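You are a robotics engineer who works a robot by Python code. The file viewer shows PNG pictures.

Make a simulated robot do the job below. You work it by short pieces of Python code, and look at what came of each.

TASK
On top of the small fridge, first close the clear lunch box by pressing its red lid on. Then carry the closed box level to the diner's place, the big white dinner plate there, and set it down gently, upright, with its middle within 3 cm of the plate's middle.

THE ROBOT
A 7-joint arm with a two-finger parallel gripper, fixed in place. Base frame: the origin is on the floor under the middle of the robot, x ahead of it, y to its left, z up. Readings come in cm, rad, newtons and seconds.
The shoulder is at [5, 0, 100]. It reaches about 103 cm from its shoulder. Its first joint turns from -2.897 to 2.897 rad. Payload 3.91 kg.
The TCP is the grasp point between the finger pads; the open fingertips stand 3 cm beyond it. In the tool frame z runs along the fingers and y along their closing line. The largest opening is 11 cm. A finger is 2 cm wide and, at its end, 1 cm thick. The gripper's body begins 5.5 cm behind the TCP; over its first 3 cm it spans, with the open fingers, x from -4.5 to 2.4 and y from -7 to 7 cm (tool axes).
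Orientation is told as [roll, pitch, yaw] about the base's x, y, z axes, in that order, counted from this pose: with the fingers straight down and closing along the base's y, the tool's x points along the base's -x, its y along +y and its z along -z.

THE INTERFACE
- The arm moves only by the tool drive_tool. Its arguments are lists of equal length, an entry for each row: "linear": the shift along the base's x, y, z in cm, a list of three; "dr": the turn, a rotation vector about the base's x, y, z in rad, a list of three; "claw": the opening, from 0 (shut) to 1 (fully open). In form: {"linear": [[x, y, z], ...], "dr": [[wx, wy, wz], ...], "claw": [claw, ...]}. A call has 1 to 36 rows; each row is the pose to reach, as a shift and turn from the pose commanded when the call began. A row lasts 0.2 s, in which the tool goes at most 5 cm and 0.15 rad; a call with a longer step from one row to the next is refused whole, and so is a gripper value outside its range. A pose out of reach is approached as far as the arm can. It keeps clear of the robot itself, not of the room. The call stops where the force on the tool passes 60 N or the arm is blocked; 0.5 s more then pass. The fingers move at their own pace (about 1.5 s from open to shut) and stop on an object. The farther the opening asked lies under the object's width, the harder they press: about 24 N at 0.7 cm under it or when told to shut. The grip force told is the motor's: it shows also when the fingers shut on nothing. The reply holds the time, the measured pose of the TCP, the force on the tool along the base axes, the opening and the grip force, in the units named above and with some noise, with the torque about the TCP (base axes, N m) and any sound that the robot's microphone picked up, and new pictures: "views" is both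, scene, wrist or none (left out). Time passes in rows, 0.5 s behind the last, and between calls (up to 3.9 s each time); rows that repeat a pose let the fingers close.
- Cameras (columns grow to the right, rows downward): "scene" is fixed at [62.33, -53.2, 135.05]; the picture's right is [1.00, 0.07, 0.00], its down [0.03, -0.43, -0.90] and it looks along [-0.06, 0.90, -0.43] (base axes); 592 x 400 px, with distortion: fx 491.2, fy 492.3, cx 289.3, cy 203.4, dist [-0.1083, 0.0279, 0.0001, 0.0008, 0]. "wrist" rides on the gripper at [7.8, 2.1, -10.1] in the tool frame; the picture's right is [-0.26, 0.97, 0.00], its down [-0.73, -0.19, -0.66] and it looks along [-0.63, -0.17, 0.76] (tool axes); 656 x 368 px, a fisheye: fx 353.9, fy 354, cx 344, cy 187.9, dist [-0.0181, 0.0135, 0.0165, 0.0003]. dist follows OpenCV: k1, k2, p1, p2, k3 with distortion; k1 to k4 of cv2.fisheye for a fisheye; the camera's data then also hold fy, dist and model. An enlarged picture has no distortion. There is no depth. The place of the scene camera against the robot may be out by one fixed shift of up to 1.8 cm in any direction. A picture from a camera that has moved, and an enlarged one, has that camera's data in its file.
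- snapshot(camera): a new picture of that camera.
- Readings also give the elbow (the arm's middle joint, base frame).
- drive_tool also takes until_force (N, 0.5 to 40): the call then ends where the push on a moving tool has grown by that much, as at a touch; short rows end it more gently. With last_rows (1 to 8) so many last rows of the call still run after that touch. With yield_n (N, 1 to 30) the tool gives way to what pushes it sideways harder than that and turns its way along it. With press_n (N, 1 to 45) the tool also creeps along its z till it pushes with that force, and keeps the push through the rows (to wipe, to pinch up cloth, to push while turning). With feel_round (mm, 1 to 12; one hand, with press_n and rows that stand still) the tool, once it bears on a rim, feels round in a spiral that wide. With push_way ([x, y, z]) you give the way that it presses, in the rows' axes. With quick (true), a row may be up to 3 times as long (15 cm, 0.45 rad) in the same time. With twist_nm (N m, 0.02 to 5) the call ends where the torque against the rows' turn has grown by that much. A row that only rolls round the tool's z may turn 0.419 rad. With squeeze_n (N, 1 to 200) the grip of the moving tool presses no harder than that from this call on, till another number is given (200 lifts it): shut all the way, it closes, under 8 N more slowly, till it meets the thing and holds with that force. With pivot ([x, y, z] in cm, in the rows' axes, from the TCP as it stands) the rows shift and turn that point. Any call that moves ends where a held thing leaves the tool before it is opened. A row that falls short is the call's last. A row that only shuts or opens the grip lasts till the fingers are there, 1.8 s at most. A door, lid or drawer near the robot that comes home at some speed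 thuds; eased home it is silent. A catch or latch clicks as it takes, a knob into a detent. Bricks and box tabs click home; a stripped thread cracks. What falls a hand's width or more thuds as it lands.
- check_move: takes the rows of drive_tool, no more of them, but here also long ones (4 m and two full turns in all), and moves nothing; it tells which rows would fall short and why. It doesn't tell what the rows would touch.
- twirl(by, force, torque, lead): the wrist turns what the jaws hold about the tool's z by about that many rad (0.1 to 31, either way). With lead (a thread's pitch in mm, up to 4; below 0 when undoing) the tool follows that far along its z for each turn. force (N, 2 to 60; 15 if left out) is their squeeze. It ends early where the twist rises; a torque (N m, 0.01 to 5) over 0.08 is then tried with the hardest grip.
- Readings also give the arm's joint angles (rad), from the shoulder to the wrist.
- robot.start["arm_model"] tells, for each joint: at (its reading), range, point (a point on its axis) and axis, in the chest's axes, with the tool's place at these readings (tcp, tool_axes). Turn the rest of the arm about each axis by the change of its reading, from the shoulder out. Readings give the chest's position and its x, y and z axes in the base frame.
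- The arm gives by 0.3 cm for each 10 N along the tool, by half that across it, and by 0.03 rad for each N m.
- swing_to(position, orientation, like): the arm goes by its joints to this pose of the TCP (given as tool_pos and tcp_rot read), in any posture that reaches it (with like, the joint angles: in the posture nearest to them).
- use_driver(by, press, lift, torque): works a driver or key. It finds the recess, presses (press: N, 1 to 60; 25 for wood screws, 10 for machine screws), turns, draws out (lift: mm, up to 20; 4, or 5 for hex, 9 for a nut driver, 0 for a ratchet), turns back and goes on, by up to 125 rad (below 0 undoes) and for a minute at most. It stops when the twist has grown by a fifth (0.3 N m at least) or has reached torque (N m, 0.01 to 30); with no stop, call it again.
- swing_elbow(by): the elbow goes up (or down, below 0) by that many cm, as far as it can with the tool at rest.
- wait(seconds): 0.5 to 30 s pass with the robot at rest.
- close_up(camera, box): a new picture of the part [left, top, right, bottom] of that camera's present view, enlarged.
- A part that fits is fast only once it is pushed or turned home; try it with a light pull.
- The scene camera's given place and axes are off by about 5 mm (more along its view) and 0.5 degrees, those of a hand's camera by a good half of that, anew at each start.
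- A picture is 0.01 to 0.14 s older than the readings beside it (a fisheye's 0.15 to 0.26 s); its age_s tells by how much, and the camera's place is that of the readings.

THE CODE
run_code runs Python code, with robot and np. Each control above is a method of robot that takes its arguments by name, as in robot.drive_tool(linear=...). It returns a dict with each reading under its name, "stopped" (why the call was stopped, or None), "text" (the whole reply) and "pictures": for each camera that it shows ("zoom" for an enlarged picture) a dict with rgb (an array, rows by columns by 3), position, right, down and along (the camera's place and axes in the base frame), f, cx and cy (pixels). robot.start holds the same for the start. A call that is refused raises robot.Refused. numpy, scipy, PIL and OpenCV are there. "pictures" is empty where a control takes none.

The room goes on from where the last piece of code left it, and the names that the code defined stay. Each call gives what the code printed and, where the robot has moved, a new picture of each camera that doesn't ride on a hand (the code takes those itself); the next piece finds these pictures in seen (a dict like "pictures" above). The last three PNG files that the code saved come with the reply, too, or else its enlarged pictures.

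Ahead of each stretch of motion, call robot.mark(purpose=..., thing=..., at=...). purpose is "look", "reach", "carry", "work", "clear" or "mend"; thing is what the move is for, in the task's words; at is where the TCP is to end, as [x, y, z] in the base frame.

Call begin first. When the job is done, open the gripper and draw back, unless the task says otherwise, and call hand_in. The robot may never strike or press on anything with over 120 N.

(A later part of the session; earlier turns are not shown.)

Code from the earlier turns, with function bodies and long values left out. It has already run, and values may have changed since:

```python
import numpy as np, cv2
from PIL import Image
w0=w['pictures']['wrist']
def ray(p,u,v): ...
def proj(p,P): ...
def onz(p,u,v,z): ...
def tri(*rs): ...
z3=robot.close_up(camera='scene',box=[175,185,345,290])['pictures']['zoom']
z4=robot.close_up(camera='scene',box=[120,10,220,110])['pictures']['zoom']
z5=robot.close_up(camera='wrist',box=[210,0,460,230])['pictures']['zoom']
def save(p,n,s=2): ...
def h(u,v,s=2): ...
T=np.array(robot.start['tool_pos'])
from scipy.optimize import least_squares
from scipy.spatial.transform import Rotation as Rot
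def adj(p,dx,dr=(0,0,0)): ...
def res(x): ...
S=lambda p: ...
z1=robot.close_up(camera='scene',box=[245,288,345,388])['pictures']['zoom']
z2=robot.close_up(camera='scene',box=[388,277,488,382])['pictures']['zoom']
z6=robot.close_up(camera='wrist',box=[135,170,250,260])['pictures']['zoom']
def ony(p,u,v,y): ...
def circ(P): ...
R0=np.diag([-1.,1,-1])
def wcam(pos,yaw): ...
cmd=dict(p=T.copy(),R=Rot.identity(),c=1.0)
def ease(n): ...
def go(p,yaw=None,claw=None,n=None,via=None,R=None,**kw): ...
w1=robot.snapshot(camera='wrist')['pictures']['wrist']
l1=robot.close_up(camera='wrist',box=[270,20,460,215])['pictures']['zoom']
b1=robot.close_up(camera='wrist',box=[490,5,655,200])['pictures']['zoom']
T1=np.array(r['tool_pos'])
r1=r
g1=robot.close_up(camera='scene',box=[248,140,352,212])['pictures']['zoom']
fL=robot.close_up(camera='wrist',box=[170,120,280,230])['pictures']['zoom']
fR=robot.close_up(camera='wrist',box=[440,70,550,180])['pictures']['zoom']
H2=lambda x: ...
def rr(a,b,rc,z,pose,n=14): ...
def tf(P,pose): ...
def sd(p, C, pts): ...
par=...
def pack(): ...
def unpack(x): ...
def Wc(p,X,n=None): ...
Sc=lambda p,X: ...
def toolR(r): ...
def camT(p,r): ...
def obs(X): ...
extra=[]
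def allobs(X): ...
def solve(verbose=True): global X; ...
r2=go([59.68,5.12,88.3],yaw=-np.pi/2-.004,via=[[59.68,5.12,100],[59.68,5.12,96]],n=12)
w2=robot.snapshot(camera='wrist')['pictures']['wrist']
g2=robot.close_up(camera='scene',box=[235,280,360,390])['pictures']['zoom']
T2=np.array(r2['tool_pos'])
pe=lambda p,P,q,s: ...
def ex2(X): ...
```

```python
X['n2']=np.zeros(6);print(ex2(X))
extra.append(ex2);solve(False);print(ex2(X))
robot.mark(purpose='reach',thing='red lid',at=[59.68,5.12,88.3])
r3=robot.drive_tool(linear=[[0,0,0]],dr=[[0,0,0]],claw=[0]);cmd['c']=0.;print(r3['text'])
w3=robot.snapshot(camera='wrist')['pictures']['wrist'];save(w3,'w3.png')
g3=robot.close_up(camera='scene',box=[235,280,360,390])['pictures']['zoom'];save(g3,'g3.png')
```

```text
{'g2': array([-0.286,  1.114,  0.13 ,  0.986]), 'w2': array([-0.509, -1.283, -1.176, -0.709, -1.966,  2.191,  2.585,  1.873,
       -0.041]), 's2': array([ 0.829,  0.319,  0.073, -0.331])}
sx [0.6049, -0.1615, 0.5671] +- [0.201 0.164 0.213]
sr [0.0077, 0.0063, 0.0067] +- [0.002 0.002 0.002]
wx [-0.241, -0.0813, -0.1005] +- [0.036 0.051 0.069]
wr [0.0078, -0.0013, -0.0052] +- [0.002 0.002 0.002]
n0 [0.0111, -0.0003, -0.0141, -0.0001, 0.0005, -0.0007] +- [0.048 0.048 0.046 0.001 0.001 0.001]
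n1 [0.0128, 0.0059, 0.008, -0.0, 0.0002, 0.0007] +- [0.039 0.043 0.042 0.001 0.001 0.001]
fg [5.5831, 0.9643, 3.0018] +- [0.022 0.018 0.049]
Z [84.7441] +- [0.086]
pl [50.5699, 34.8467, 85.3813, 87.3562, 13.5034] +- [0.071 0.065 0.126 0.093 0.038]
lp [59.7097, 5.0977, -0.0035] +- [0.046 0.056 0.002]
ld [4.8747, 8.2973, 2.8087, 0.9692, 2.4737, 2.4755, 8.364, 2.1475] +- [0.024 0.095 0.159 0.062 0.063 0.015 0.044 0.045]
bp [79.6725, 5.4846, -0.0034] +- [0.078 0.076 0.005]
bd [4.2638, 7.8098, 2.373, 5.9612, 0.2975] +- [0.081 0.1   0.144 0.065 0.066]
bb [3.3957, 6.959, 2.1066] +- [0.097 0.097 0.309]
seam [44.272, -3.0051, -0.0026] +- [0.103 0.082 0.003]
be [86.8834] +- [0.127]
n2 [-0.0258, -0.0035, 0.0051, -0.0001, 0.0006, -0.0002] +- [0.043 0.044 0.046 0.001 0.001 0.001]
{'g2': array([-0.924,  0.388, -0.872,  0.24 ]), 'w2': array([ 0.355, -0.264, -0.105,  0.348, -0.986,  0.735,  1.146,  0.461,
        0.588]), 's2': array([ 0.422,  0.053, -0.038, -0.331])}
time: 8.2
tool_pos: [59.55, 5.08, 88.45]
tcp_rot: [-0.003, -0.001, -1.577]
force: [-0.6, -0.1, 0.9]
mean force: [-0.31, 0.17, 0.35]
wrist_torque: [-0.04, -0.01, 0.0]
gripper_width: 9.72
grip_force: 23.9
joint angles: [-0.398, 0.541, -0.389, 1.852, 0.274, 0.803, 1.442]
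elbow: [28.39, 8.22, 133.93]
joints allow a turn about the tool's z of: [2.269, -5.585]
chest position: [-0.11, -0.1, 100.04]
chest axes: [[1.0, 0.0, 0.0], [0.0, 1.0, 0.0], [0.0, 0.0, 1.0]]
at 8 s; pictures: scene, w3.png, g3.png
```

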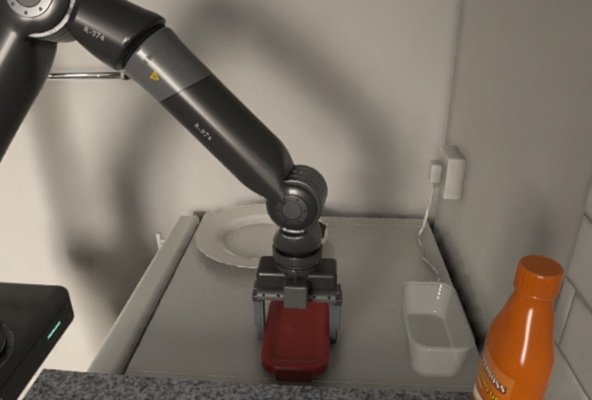

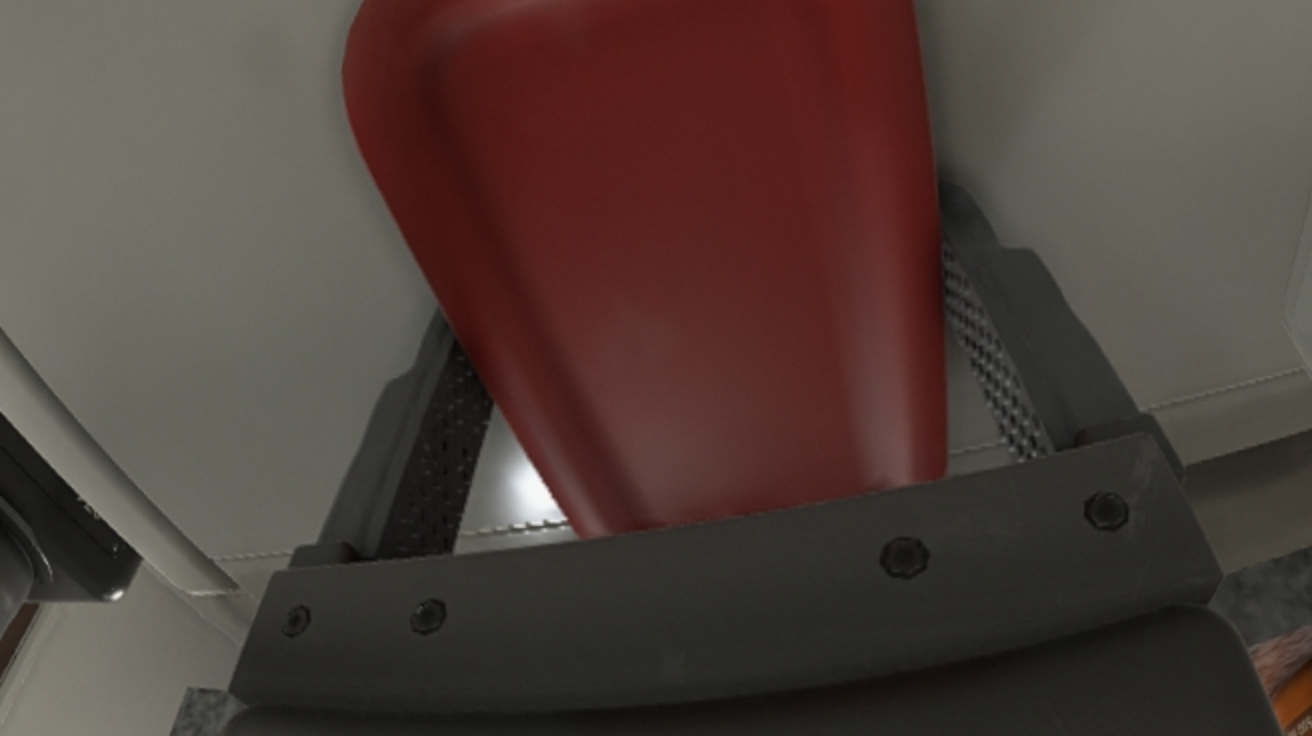

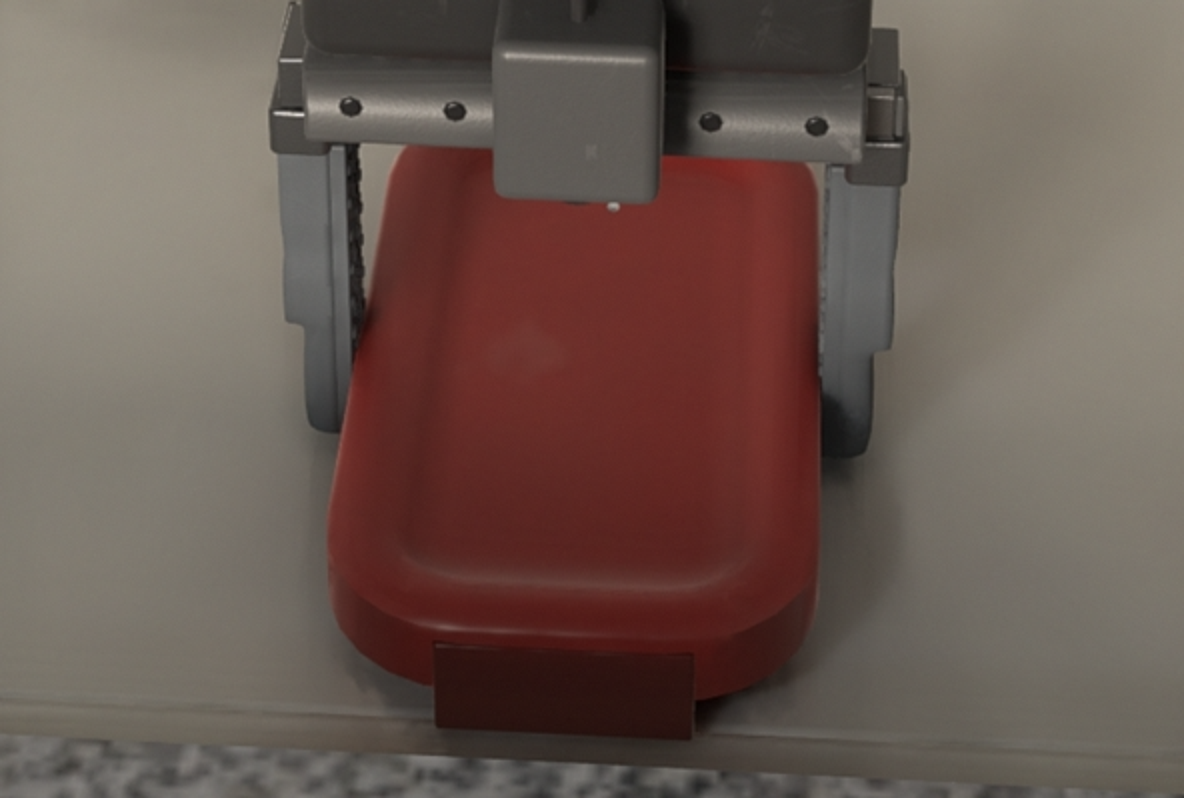

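```python
robot.mark(purpose='carry',thing='red lid',at=[79.7,5.5,95.5])
r4=go([79.72,5.5,95.4],via=[[59.68,5.12,99],[66,5.3,99],[79.72,5.5,100]],n=14)
w4=robot.snapshot(camera='wrist')['pictures']['wrist'];save(w4,'w4.png');print(camT(w4,r4))
g4=robot.close_up(camera='scene',box=[385,270,500,382])['pictures']['zoom'];save(g4,'g4.png')
g4b=robot.close_up(camera='scene',box=[395,305,495,372])['pictures']['zoom'];save(g4b,'g4b.png')
```

```text
time: 11.3
tool_pos: [79.75, 5.47, 95.37]
tcp_rot: [-0.003, -0.001, -1.577]
force: [0.2, 0.5, 0.7]
wrist_torque: [-0.06, -0.02, -0.01]
gripper_width: 9.72
grip_force: 24.0
joint angles: [-0.237, 0.927, -0.37, 0.942, 0.302, 1.319, 1.508]
elbow: [40.15, 7.0, 122.51]
joints allow a turn about the tool's z of: [1.571, -4.887]
chest position: [-0.1, -0.1, 100.04]
chest axes: [[1.0, 0.0, -0.0001], [0.0, 1.0, 0.0], [0.0001, 0.0, 1.0]]
[79.821  5.713 95.484]
at 11 s; pictures: scene, w4.png, g4.png, g4b.png
```

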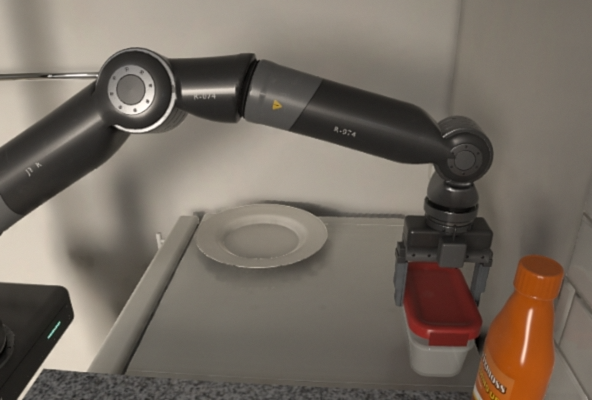

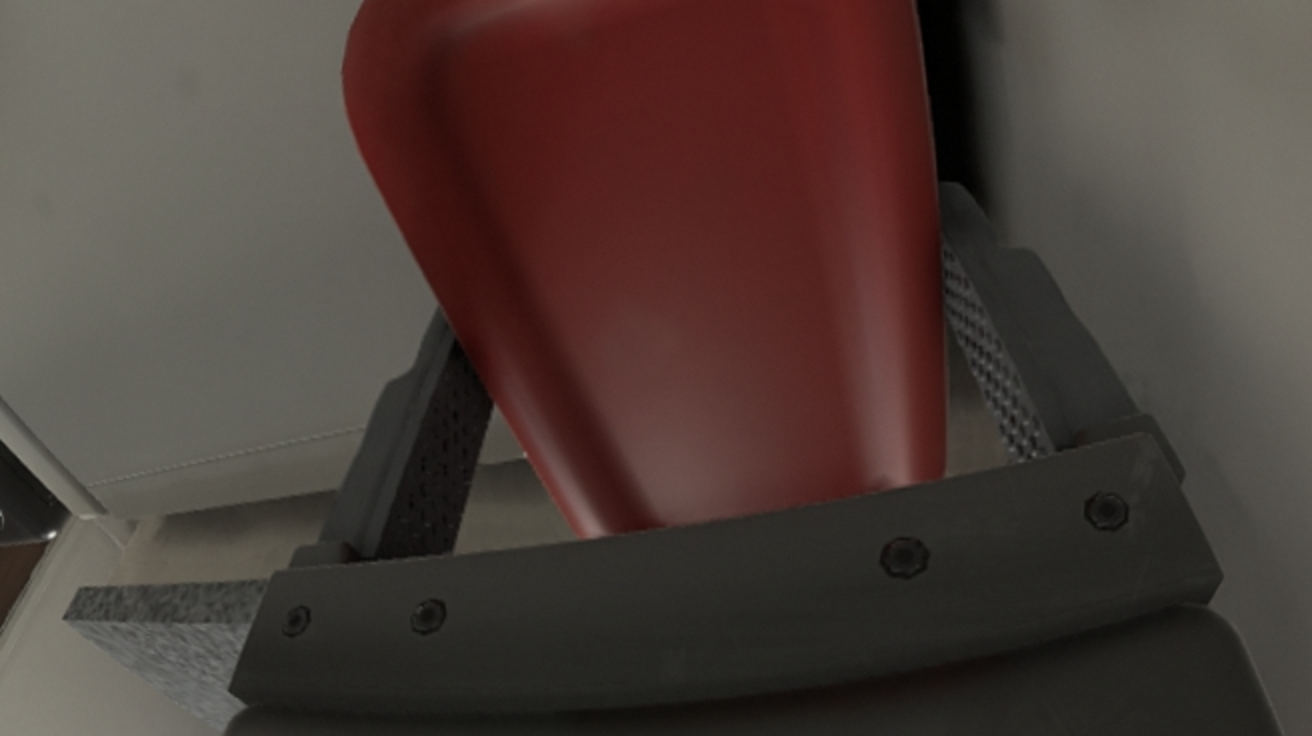

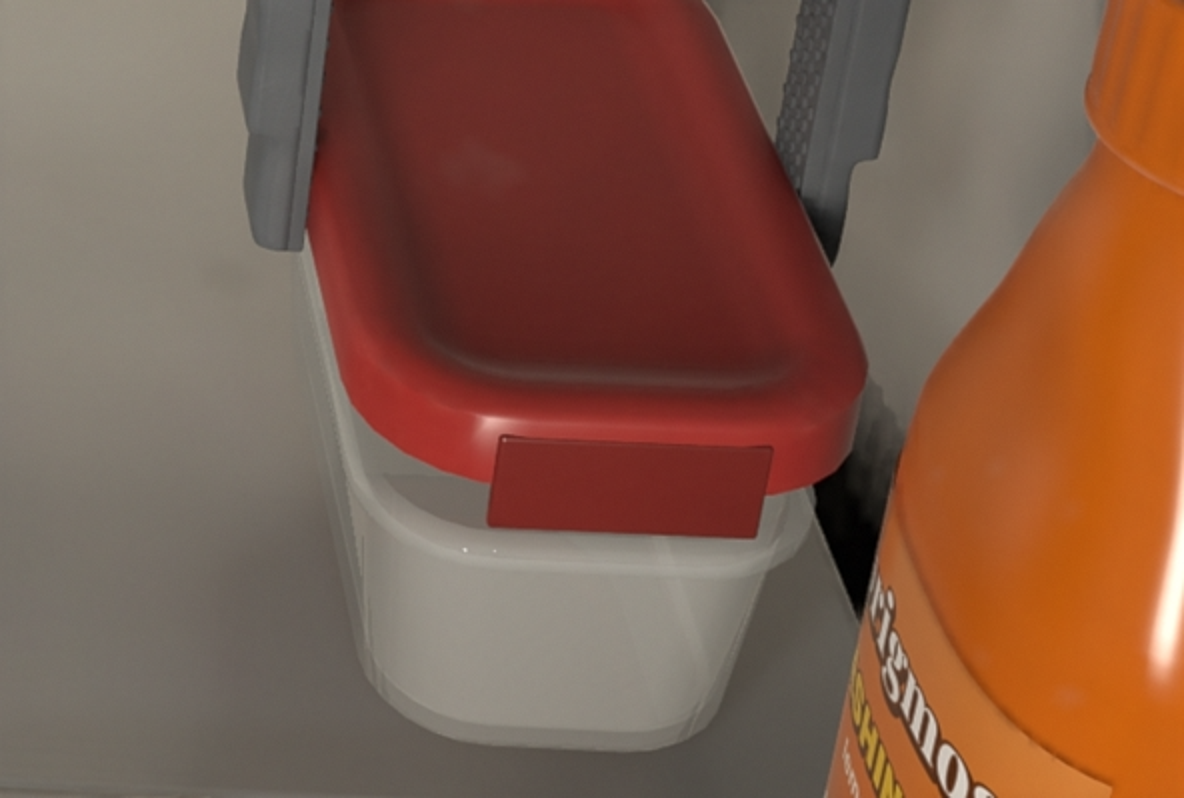

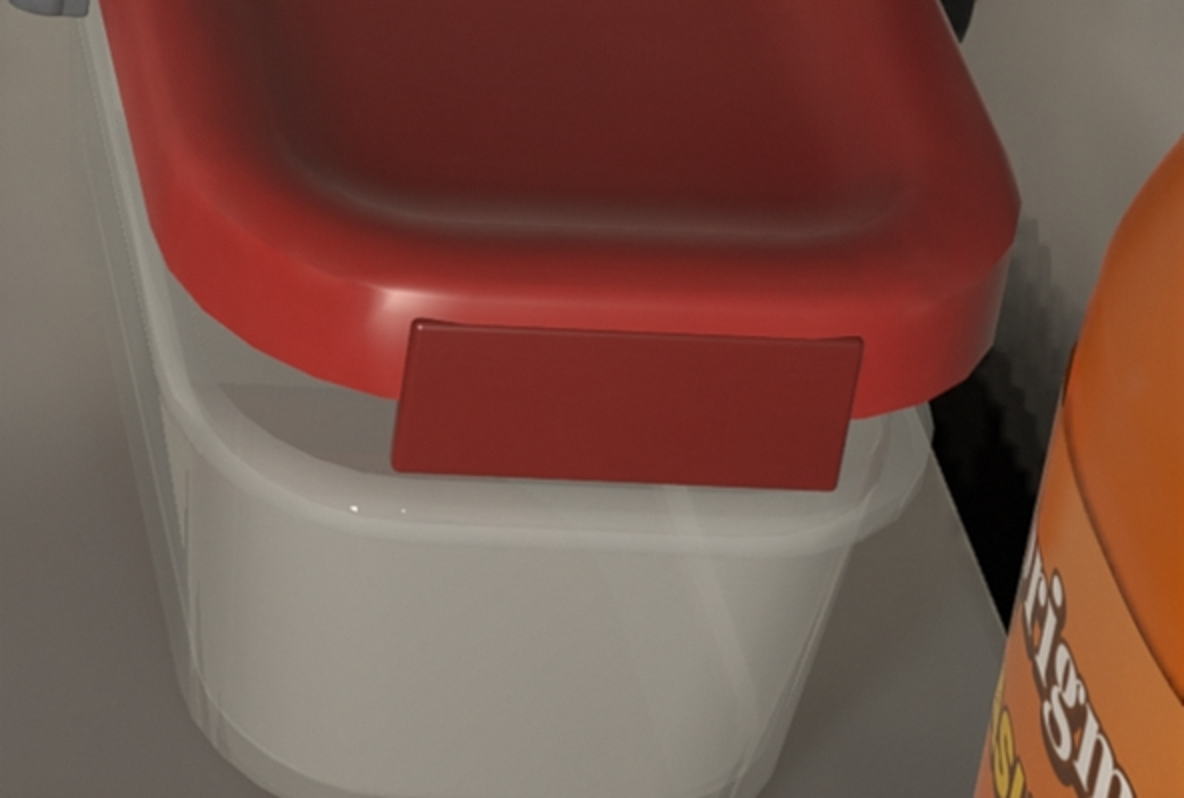

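```python
T3=np.array(r3['tool_pos']);T4=np.array(r4['tool_pos'])
par['l3']=([59.6,5.1,0],np.array([1,1,.05]));par['l4']=([79.75,5.5,91.7,0],np.array([1,1,1,.05]))
par['n4']=(np.zeros(6),np.r_[[.07]*3,[.001]*3])
def ex4(X):
    fa,fb,fc=X['fg'];Z=X['Z'][0];a,b,rc,zb,zt,ta,tb,tz=X['ld'];sm=X['seam']
    l3=[*X['l3'][:2],Z,X['l3'][2]];l4=X['l4']
    tab=[[-ta,-tb,0],[ta,-tb,0],[-ta,-tb,tz],[ta,-tb,tz]]
    sy=lambda p,q:(lambda P:P[1]-sm[2]*(P[0]-60))(onz(p,*h(*q),Z))
    return dict(t3=pe(Sc(g3,X),tf(tab,l3),[(435,727),(692,740),(434,644),(693,655)],2),
      e3=sd(Sc(g3,X),rr(a,b,rc,zt,l3),[(389,180),(331,520),(818,195),(820,540)])/.05,
      t4=pe(Sc(g4b,X),tf(tab,l4),[(393,471),(836,491),(416,323),(864,341)],3),
      e4=np.r_[sd(Sc(g4,X),rr(a,b,rc,zt,l4),[(716,20),(780,160),(855,325),(868,365)]),sd(Sc(g4,X),rr(a,b,rc,zb,l4),[(308,240),(340,375),(353,407),(408,453),(447,473),(806,487),(836,473)])]/.05,
      mv=np.r_[(l4[:3]-l3[:3]-(T4-T3))/.08,(l4[3]-l3[3])/.003],
      s4=np.array([sy(Wc(w4,X,'n4'),q)-sm[1] for q in [(120,478),(350,431)]])/.15)
extra.append(ex4);solve(False);print(ex4(X))
def overlay(p,curves,name):
    im=cv2.resize(p['rgb'],None,fx=2,fy=2,interpolation=cv2.INTER_CUBIC).copy()
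    for C,col in curves:cv2.polylines(im,[np.round(H2(proj(p,C))*8).astype(np.int32)],False,col,1,cv2.LINE_AA,3)
    Image.fromarray(im).save(name)
Z=X['Z'][0];bp=[*X['bp'][:2],Z,X['bp'][2]];ba,bb,brc,bh,br=X['bd'];a,b,rc,zb,zt,ta,tb,tz=X['ld']
overlay(Sc(g4,X),[(rr(ba+br,bb+br,brc+br,bh,bp),(0,255,0)),(rr(a,b,rc,zb,X['l4']),(255,255,0)),(rr(a,b,rc,Z+bh-X['l4'][2],X['l4']),(0,255,255))],'o.png')
```

```text
sx [0.6702, -0.0997, 0.5034] +- [0.184 0.146 0.179]
sr [0.008, 0.007, 0.0073] +- [0.002 0.002 0.002]
wx [-0.2391, -0.0792, -0.0823] +- [0.036 0.05  0.066]
wr [0.008, -0.0012, -0.0061] +- [0.002 0.002 0.002]
n0 [0.0103, 0.001, -0.0172, -0.0, 0.0006, -0.0008] +- [0.048 0.048 0.046 0.001 0.001 0.001]
n1 [0.014, 0.0121, -0.0015, 0.0001, 0.0001, 0.0006] +- [0.039 0.043 0.041 0.001 0.001 0.001]
fg [5.5775, 0.9626, 3.0013] +- [0.021 0.019 0.049]
Z [84.7448] +- [0.08]
pl [50.5519, 34.8469, 85.3889, 87.3621, 13.4952] +- [0.068 0.064 0.122 0.089 0.036]
lp [59.7085, 5.1205, -0.0029] +- [0.045 0.054 0.002]
ld [4.8689, 8.2962, 2.8167, 0.9657, 2.4585, 2.4765, 8.359, 2.1484] +- [0.019 0.087 0.141 0.047 0.053 0.011 0.042 0.027]
bp [79.6555, 5.5183, -0.0031] +- [0.071 0.072 0.005]
bd [4.259, 7.8019, 2.3657, 5.9422, 0.2972] +- [0.08  0.1   0.143 0.061 0.066]
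bb [3.4003, 6.9608, 2.1065] +- [0.097 0.096 0.308]
seam [44.2791, -2.9535, -0.0027] +- [0.102 0.075 0.003]
be [86.8433] +- [0.113]
n2 [-0.0263, 0.0111, -0.0002, -0.0, 0.0005, -0.0002] +- [0.043 0.044 0.043 0.001 0.001 0.001]
l3 [59.5944, 5.1518, 0.0009] +- [0.05  0.06  0.003]
l4 [79.7848, 5.5705, 91.7102, 0.0014] +- [0.068 0.087 0.094 0.003]
n4 [-0.0001, -0.0482, 0.0367, -0.0003, 0.0002, 0.0003] +- [0.07  0.073 0.072 0.001 0.001 0.001]
{'t3': array([ 0.542,  0.131,  0.043, -0.013,  0.007, -0.534,  0.277,  0.195]), 'e3': array([-0.179, -1.284, -0.093,  0.093]), 't4': array([ 0.25 ,  0.141, -0.299, -0.117, -0.054,  0.073, -0.061,  0.312]), 'e4': array([-0.099, -0.137, -0.06 , -0.162,  0.61 ,  0.197, -0.016, -0.901,
        0.051,  0.028,  0.844]), 'mv': array([-0.12 ,  0.358,  0.567,  0.142]), 's4': array([1.072, 0.492])}
at 11 s; pictures: o.png
```

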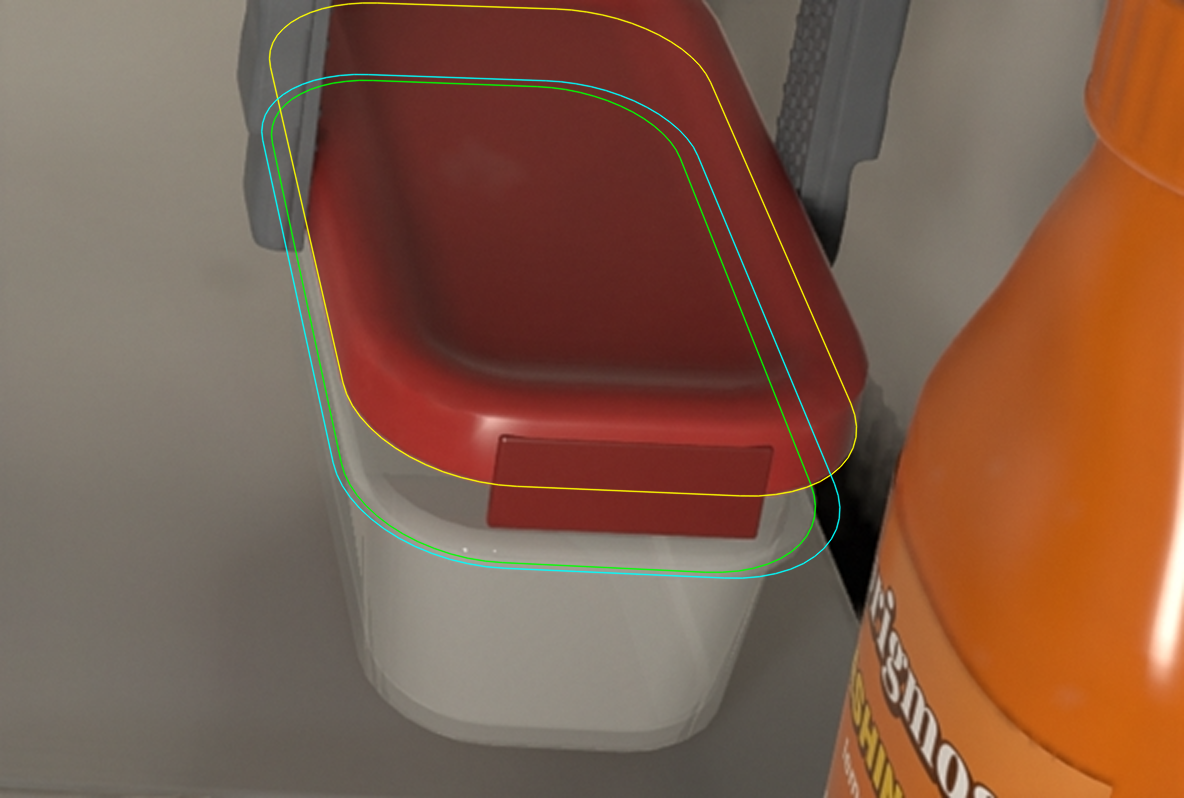

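```python
robot.mark(purpose='carry',thing='red lid',at=[79.6,5.46,92.3])
zs=np.array([.2,.45,.75,1.05,1.35,1.6,1.85,2.1,2.3,2.5,2.7,2.9,3.1,3.25,3.4,3.55])
lin=[[-.12*min(1,(i+1)/2),-.04*min(1,(i+1)/2),-z] for i,z in enumerate(zs)]
r5=robot.drive_tool(linear=lin,dr=[[0,0,-.003]]*len(lin),claw=[0]*len(lin),until_force=4);print(r5['text'])
cmd['R']=Rot.from_euler('z',-.003)*cmd['R']
w5=robot.snapshot(camera='wrist')['pictures']['wrist'];save(w5,'w5.png')
g5=robot.close_up(camera='scene',box=[385,270,500,382])['pictures']['zoom'];save(g5,'g5.png')
```

```text
time: 13.4
tool_pos: [79.66, 5.53, 94.1]
tcp_rot: [-0.003, 0.003, -1.573]
force: [-0.4, -0.3, -0.4]
wrist_torque: [-0.02, -0.01, 0.02]
gripper_width: 9.72
grip_force: 23.7
joint angles: [-0.237, 0.932, -0.365, 0.967, 0.305, 1.292, 1.499]
elbow: [40.22, 7.28, 122.22]
joints allow a turn about the tool's z of: [1.745, -4.887]
chest position: [-0.1, -0.11, 100.04]
chest axes: [[1.0, 0.0, -0.0001], [0.0, 1.0, 0.0], [0.0001, 0.0, 1.0]]
stopped in row 8: the force on the tool changed by as much as was asked; the commanded pose now lies on the row's line, as far along as the tool got
at 13 s; pictures: scene, w5.png, g5.png
```

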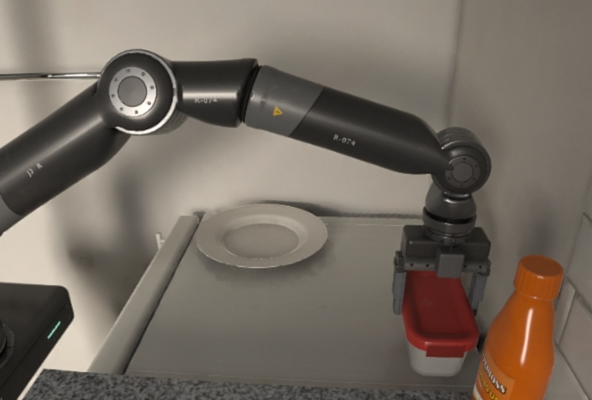

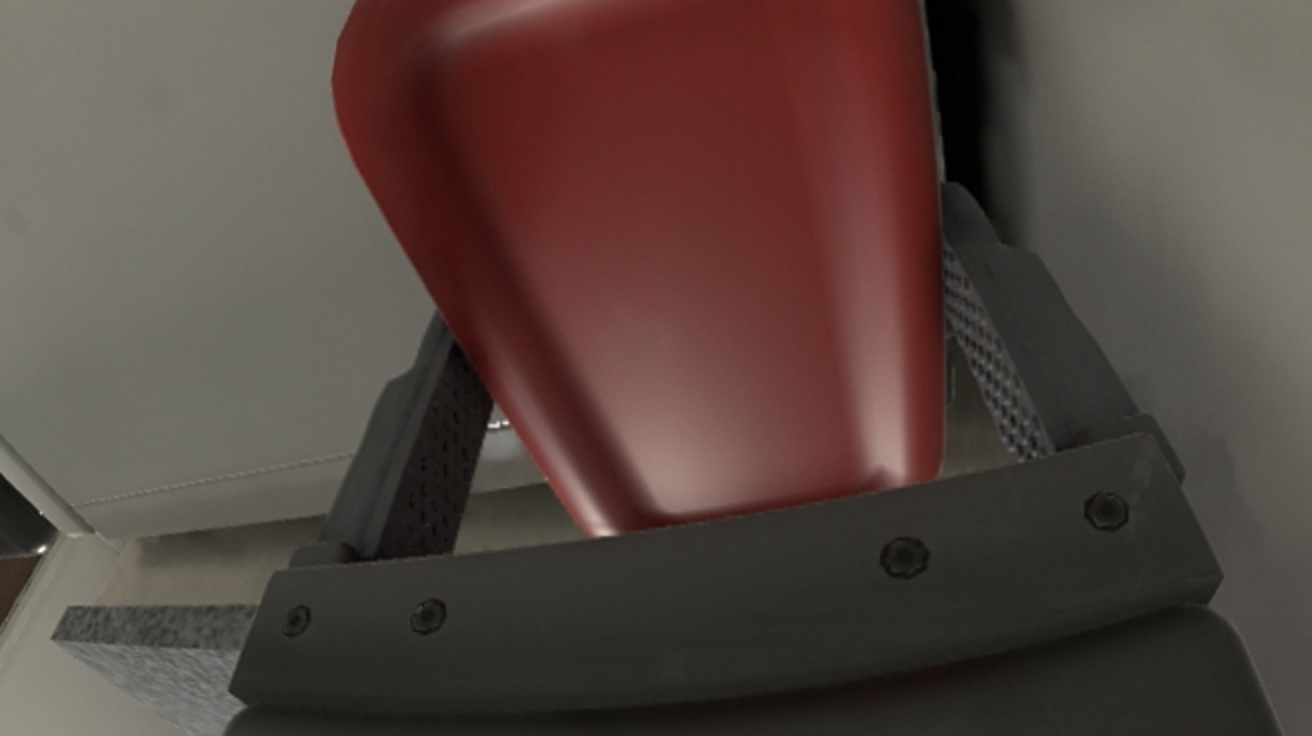

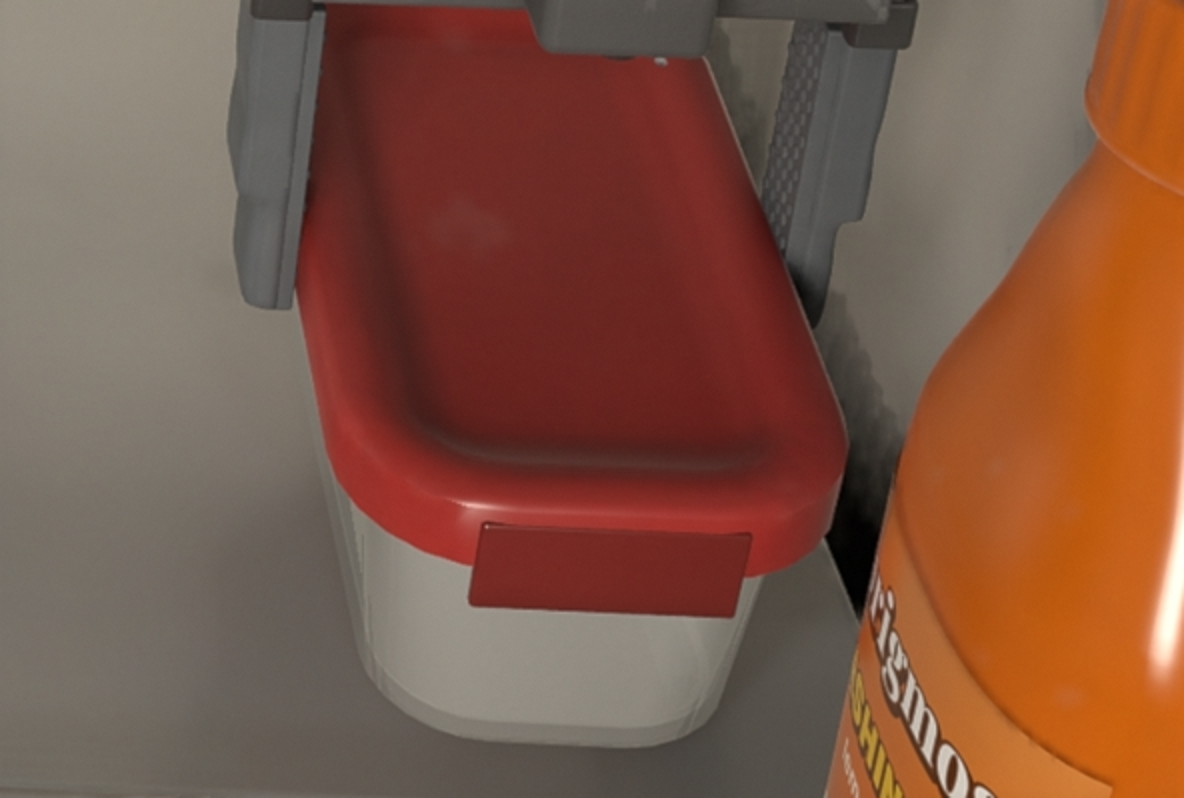

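```python
T5=np.array(r5['tool_pos'])
tab=np.array([[-ta,-tb,0],[ta,-tb,0],[-ta,-tb,tz],[ta,-tb,tz]])
gp=np.array([0,0,(zb+zt)/2])
def fitlid(g,tabpx,top,bot,Tn):
    def rs(p):
        return np.r_[pe(Sc(g,X),tf(tab,p),tabpx,2),sd(Sc(g,X),rr(a,b,rc,zt,p),top)/.05,sd(Sc(g,X),rr(a,b,rc,zb,p),bot)/.05,(tf(gp,p)-tf(gp,X['l4'])-(Tn-T4))/np.array([.1,.1,.15]),p[5]/.005]
    f=least_squares(rs,np.r_[X['l4'][:3]+Tn-T4,0,0,0]);print(f.x,f.fun.round(1));return f.x
p5=fitlid(g5,[(469,604),(736,617),(484,524),(751,535)],[(710,70),(770,230),(835,400)],[(298,305),(326,440),(392,537),(430,556)],T5)
print('tabs',tf([[0,-tb,0],[0,tb,0]],p5),'skirt',tf([[0,-b,zb],[0,b,zb]],p5))
print('finger shift',H2(proj(Sc(g4,X),T4+[-4.92,-.96,-3])),H2(proj(Sc(g5,X),T5+[-4.92,-.96,-3])))
A=g4['rgb'][290:390,160:400].astype(float);B=g5['rgb'][290:390,160:400].astype(float)
im=np.vstack([A,B,np.clip(128+6*(A-B),0,255)]).astype(np.uint8)
Image.fromarray(im).resize((1200,1500),Image.BICUBIC).save('d.png')
g5b=robot.close_up(camera='scene',box=[385,250,485,317])['pictures']['zoom'];save(g5b,'g5b.png')
w5b=robot.close_up(camera='wrist',box=[400,0,560,250])['pictures']['zoom'];save(w5b,'w5b.png')
```

```text
[79.668  5.698 90.306  0.005  0.078 -0.001] [ 0.5  0.7 -1.6 -0.4  0.2  0.3  0.4  0.1  0.1 -0.3 -0.2  0.4 -0.4  0.5
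  0.8 -0.3 -0.7 -0.9 -0.3]
tabs [[79.711 -2.635 89.654]
 [79.625 14.032 90.959]] skirt [[79.709 -2.648 90.621]
 [79.624 13.894 91.916]]
finger shift [[305.091 255.837]] [[294.761 303.045]]
at 13 s; pictures: d.png, g5b.png, w5b.png
```

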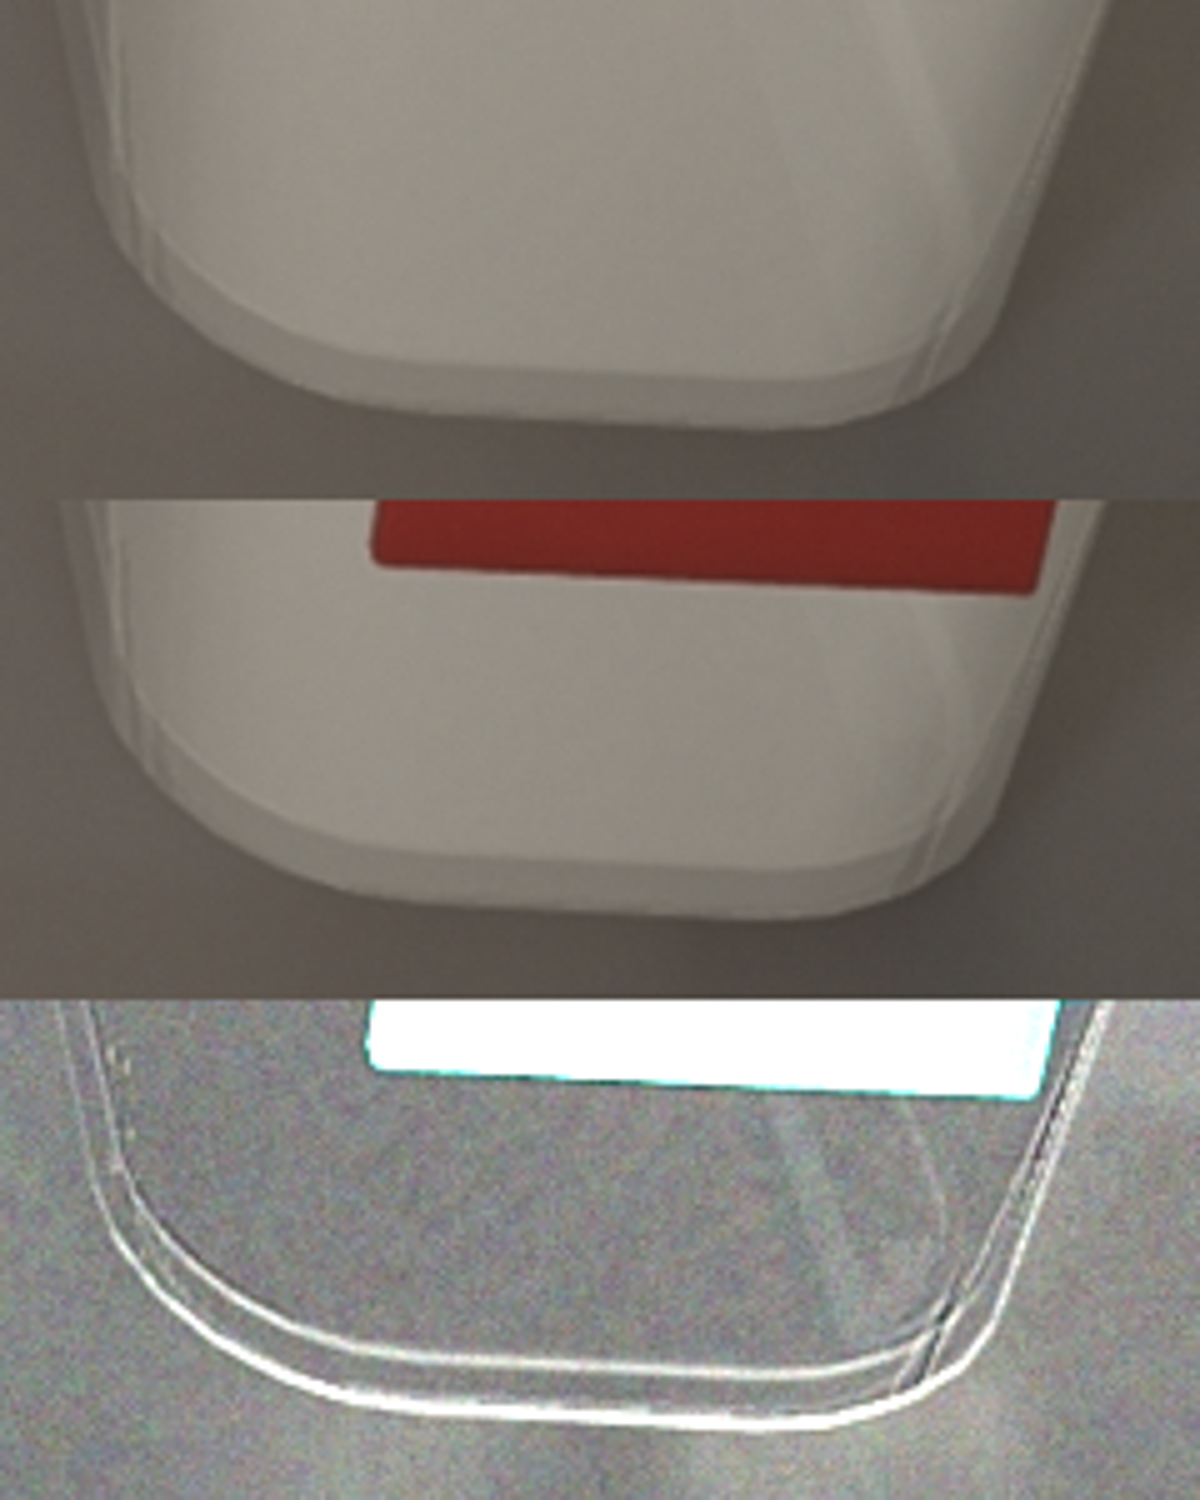

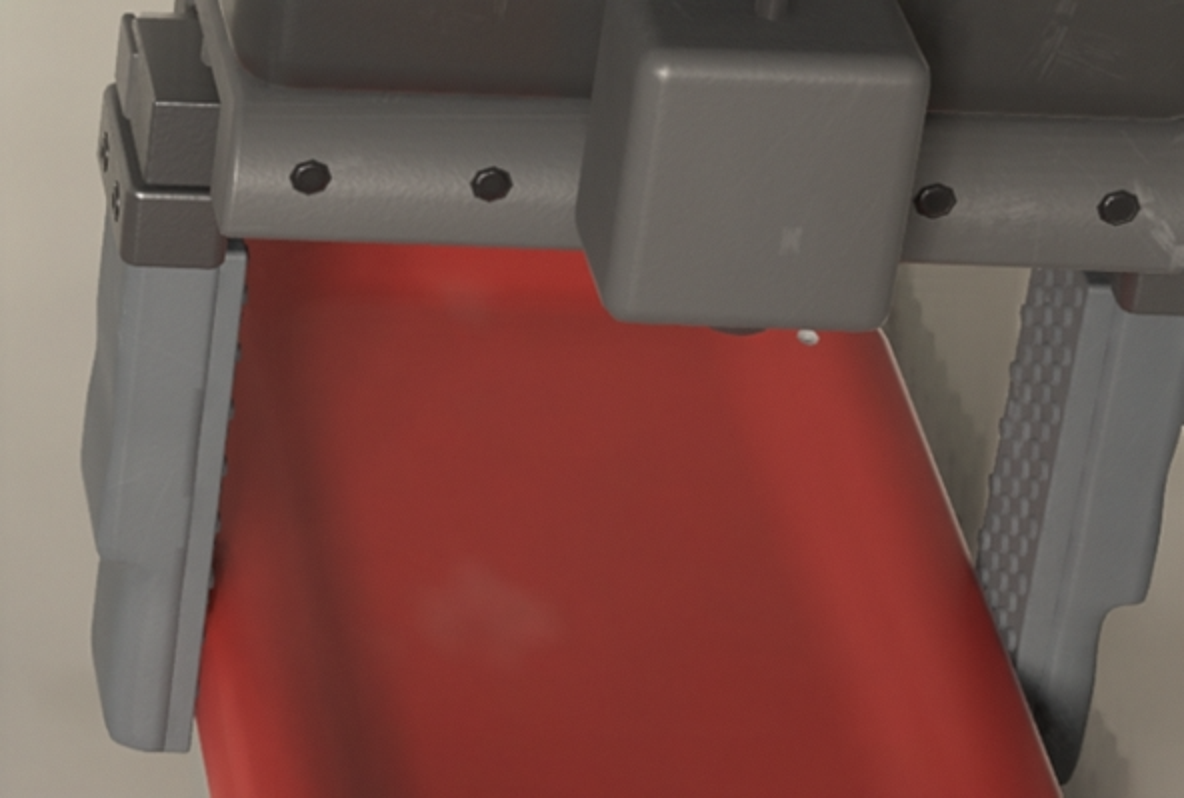

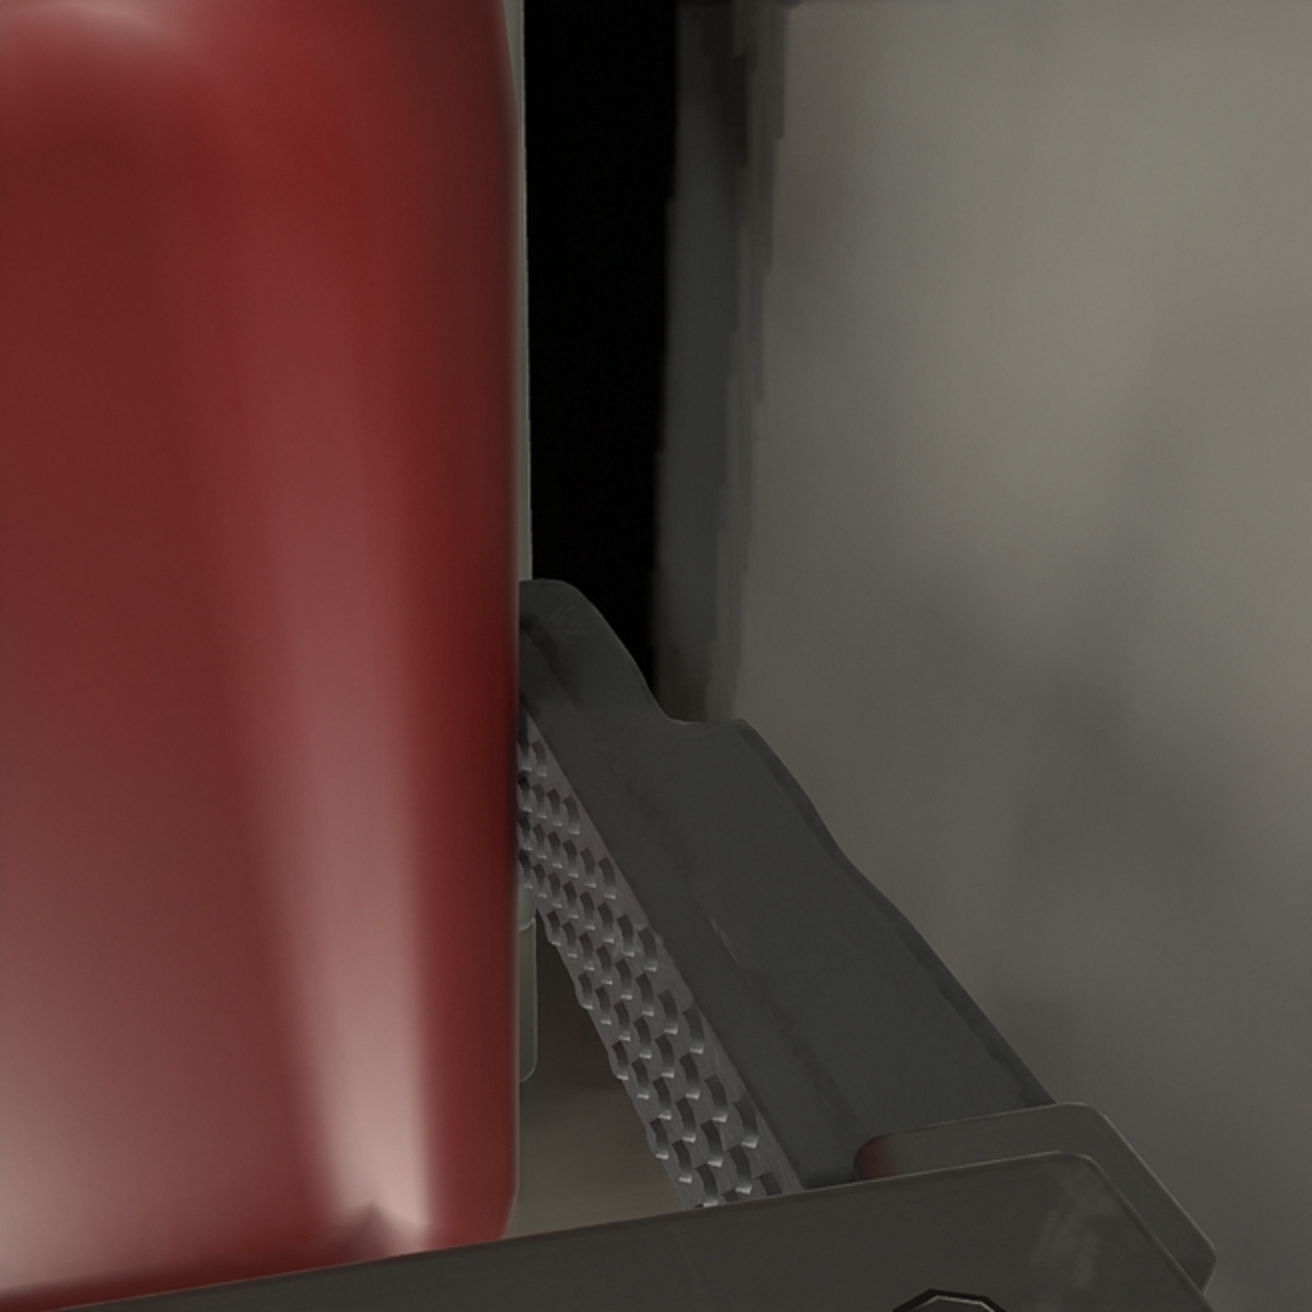

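```python
robot.mark(purpose='mend',thing='red lid',at=[79.65,6.2,92.4])
rows=[(.03,.15,0),(.15,.22,0),(.3,.22,0),(.4,.2,-.005),(.45,.15,-.018),(.48,.1,-.035),(.48,0,-.055),(.47,-.1,-.07),(.45,-.25,-.078)]+[(.45,z,-.078) for z in (-.45,-.65,-.8,-.95,-1.1,-1.25,-1.4,-1.55)]
r6=robot.drive_tool(linear=[[0,y,z] for y,z,_ in rows],dr=[[w,0,0] for *_,w in rows],claw=[0]*len(rows),pivot=[0,-8.05,-3.25],until_force=3);print(r6['text'])
w6=robot.snapshot(camera='wrist')['pictures']['wrist'];save(w6,'w6.png')
g6=robot.close_up(camera='scene',box=[385,270,500,382])['pictures']['zoom'];save(g6,'g6.png')
```

```text
time: 15.9
tool_pos: [79.58, 6.11, 93.54]
tcp_rot: [0.005, -0.073, -1.576]
force: [-0.3, -0.4, 1.5]
wrist_torque: [0.09, -0.04, 0.04]
gripper_width: 9.72
grip_force: 23.7
joint angles: [-0.283, 0.941, -0.4, 0.974, 0.258, 1.272, 1.539]
elbow: [40.0, 8.84, 121.8]
joints allow a turn about the tool's z of: [1.571, -4.887]
chest position: [-0.1, -0.1, 100.04]
chest axes: [[1.0, 0.0, -0.0001], [0.0, 1.0, -0.0001], [0.0001, 0.0001, 1.0]]
stopped in row 10: the force on the tool changed by as much as was asked; the commanded pose now lies on the row's line, as far along as the tool got
at 16 s; pictures: scene, w6.png, g6.png
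```

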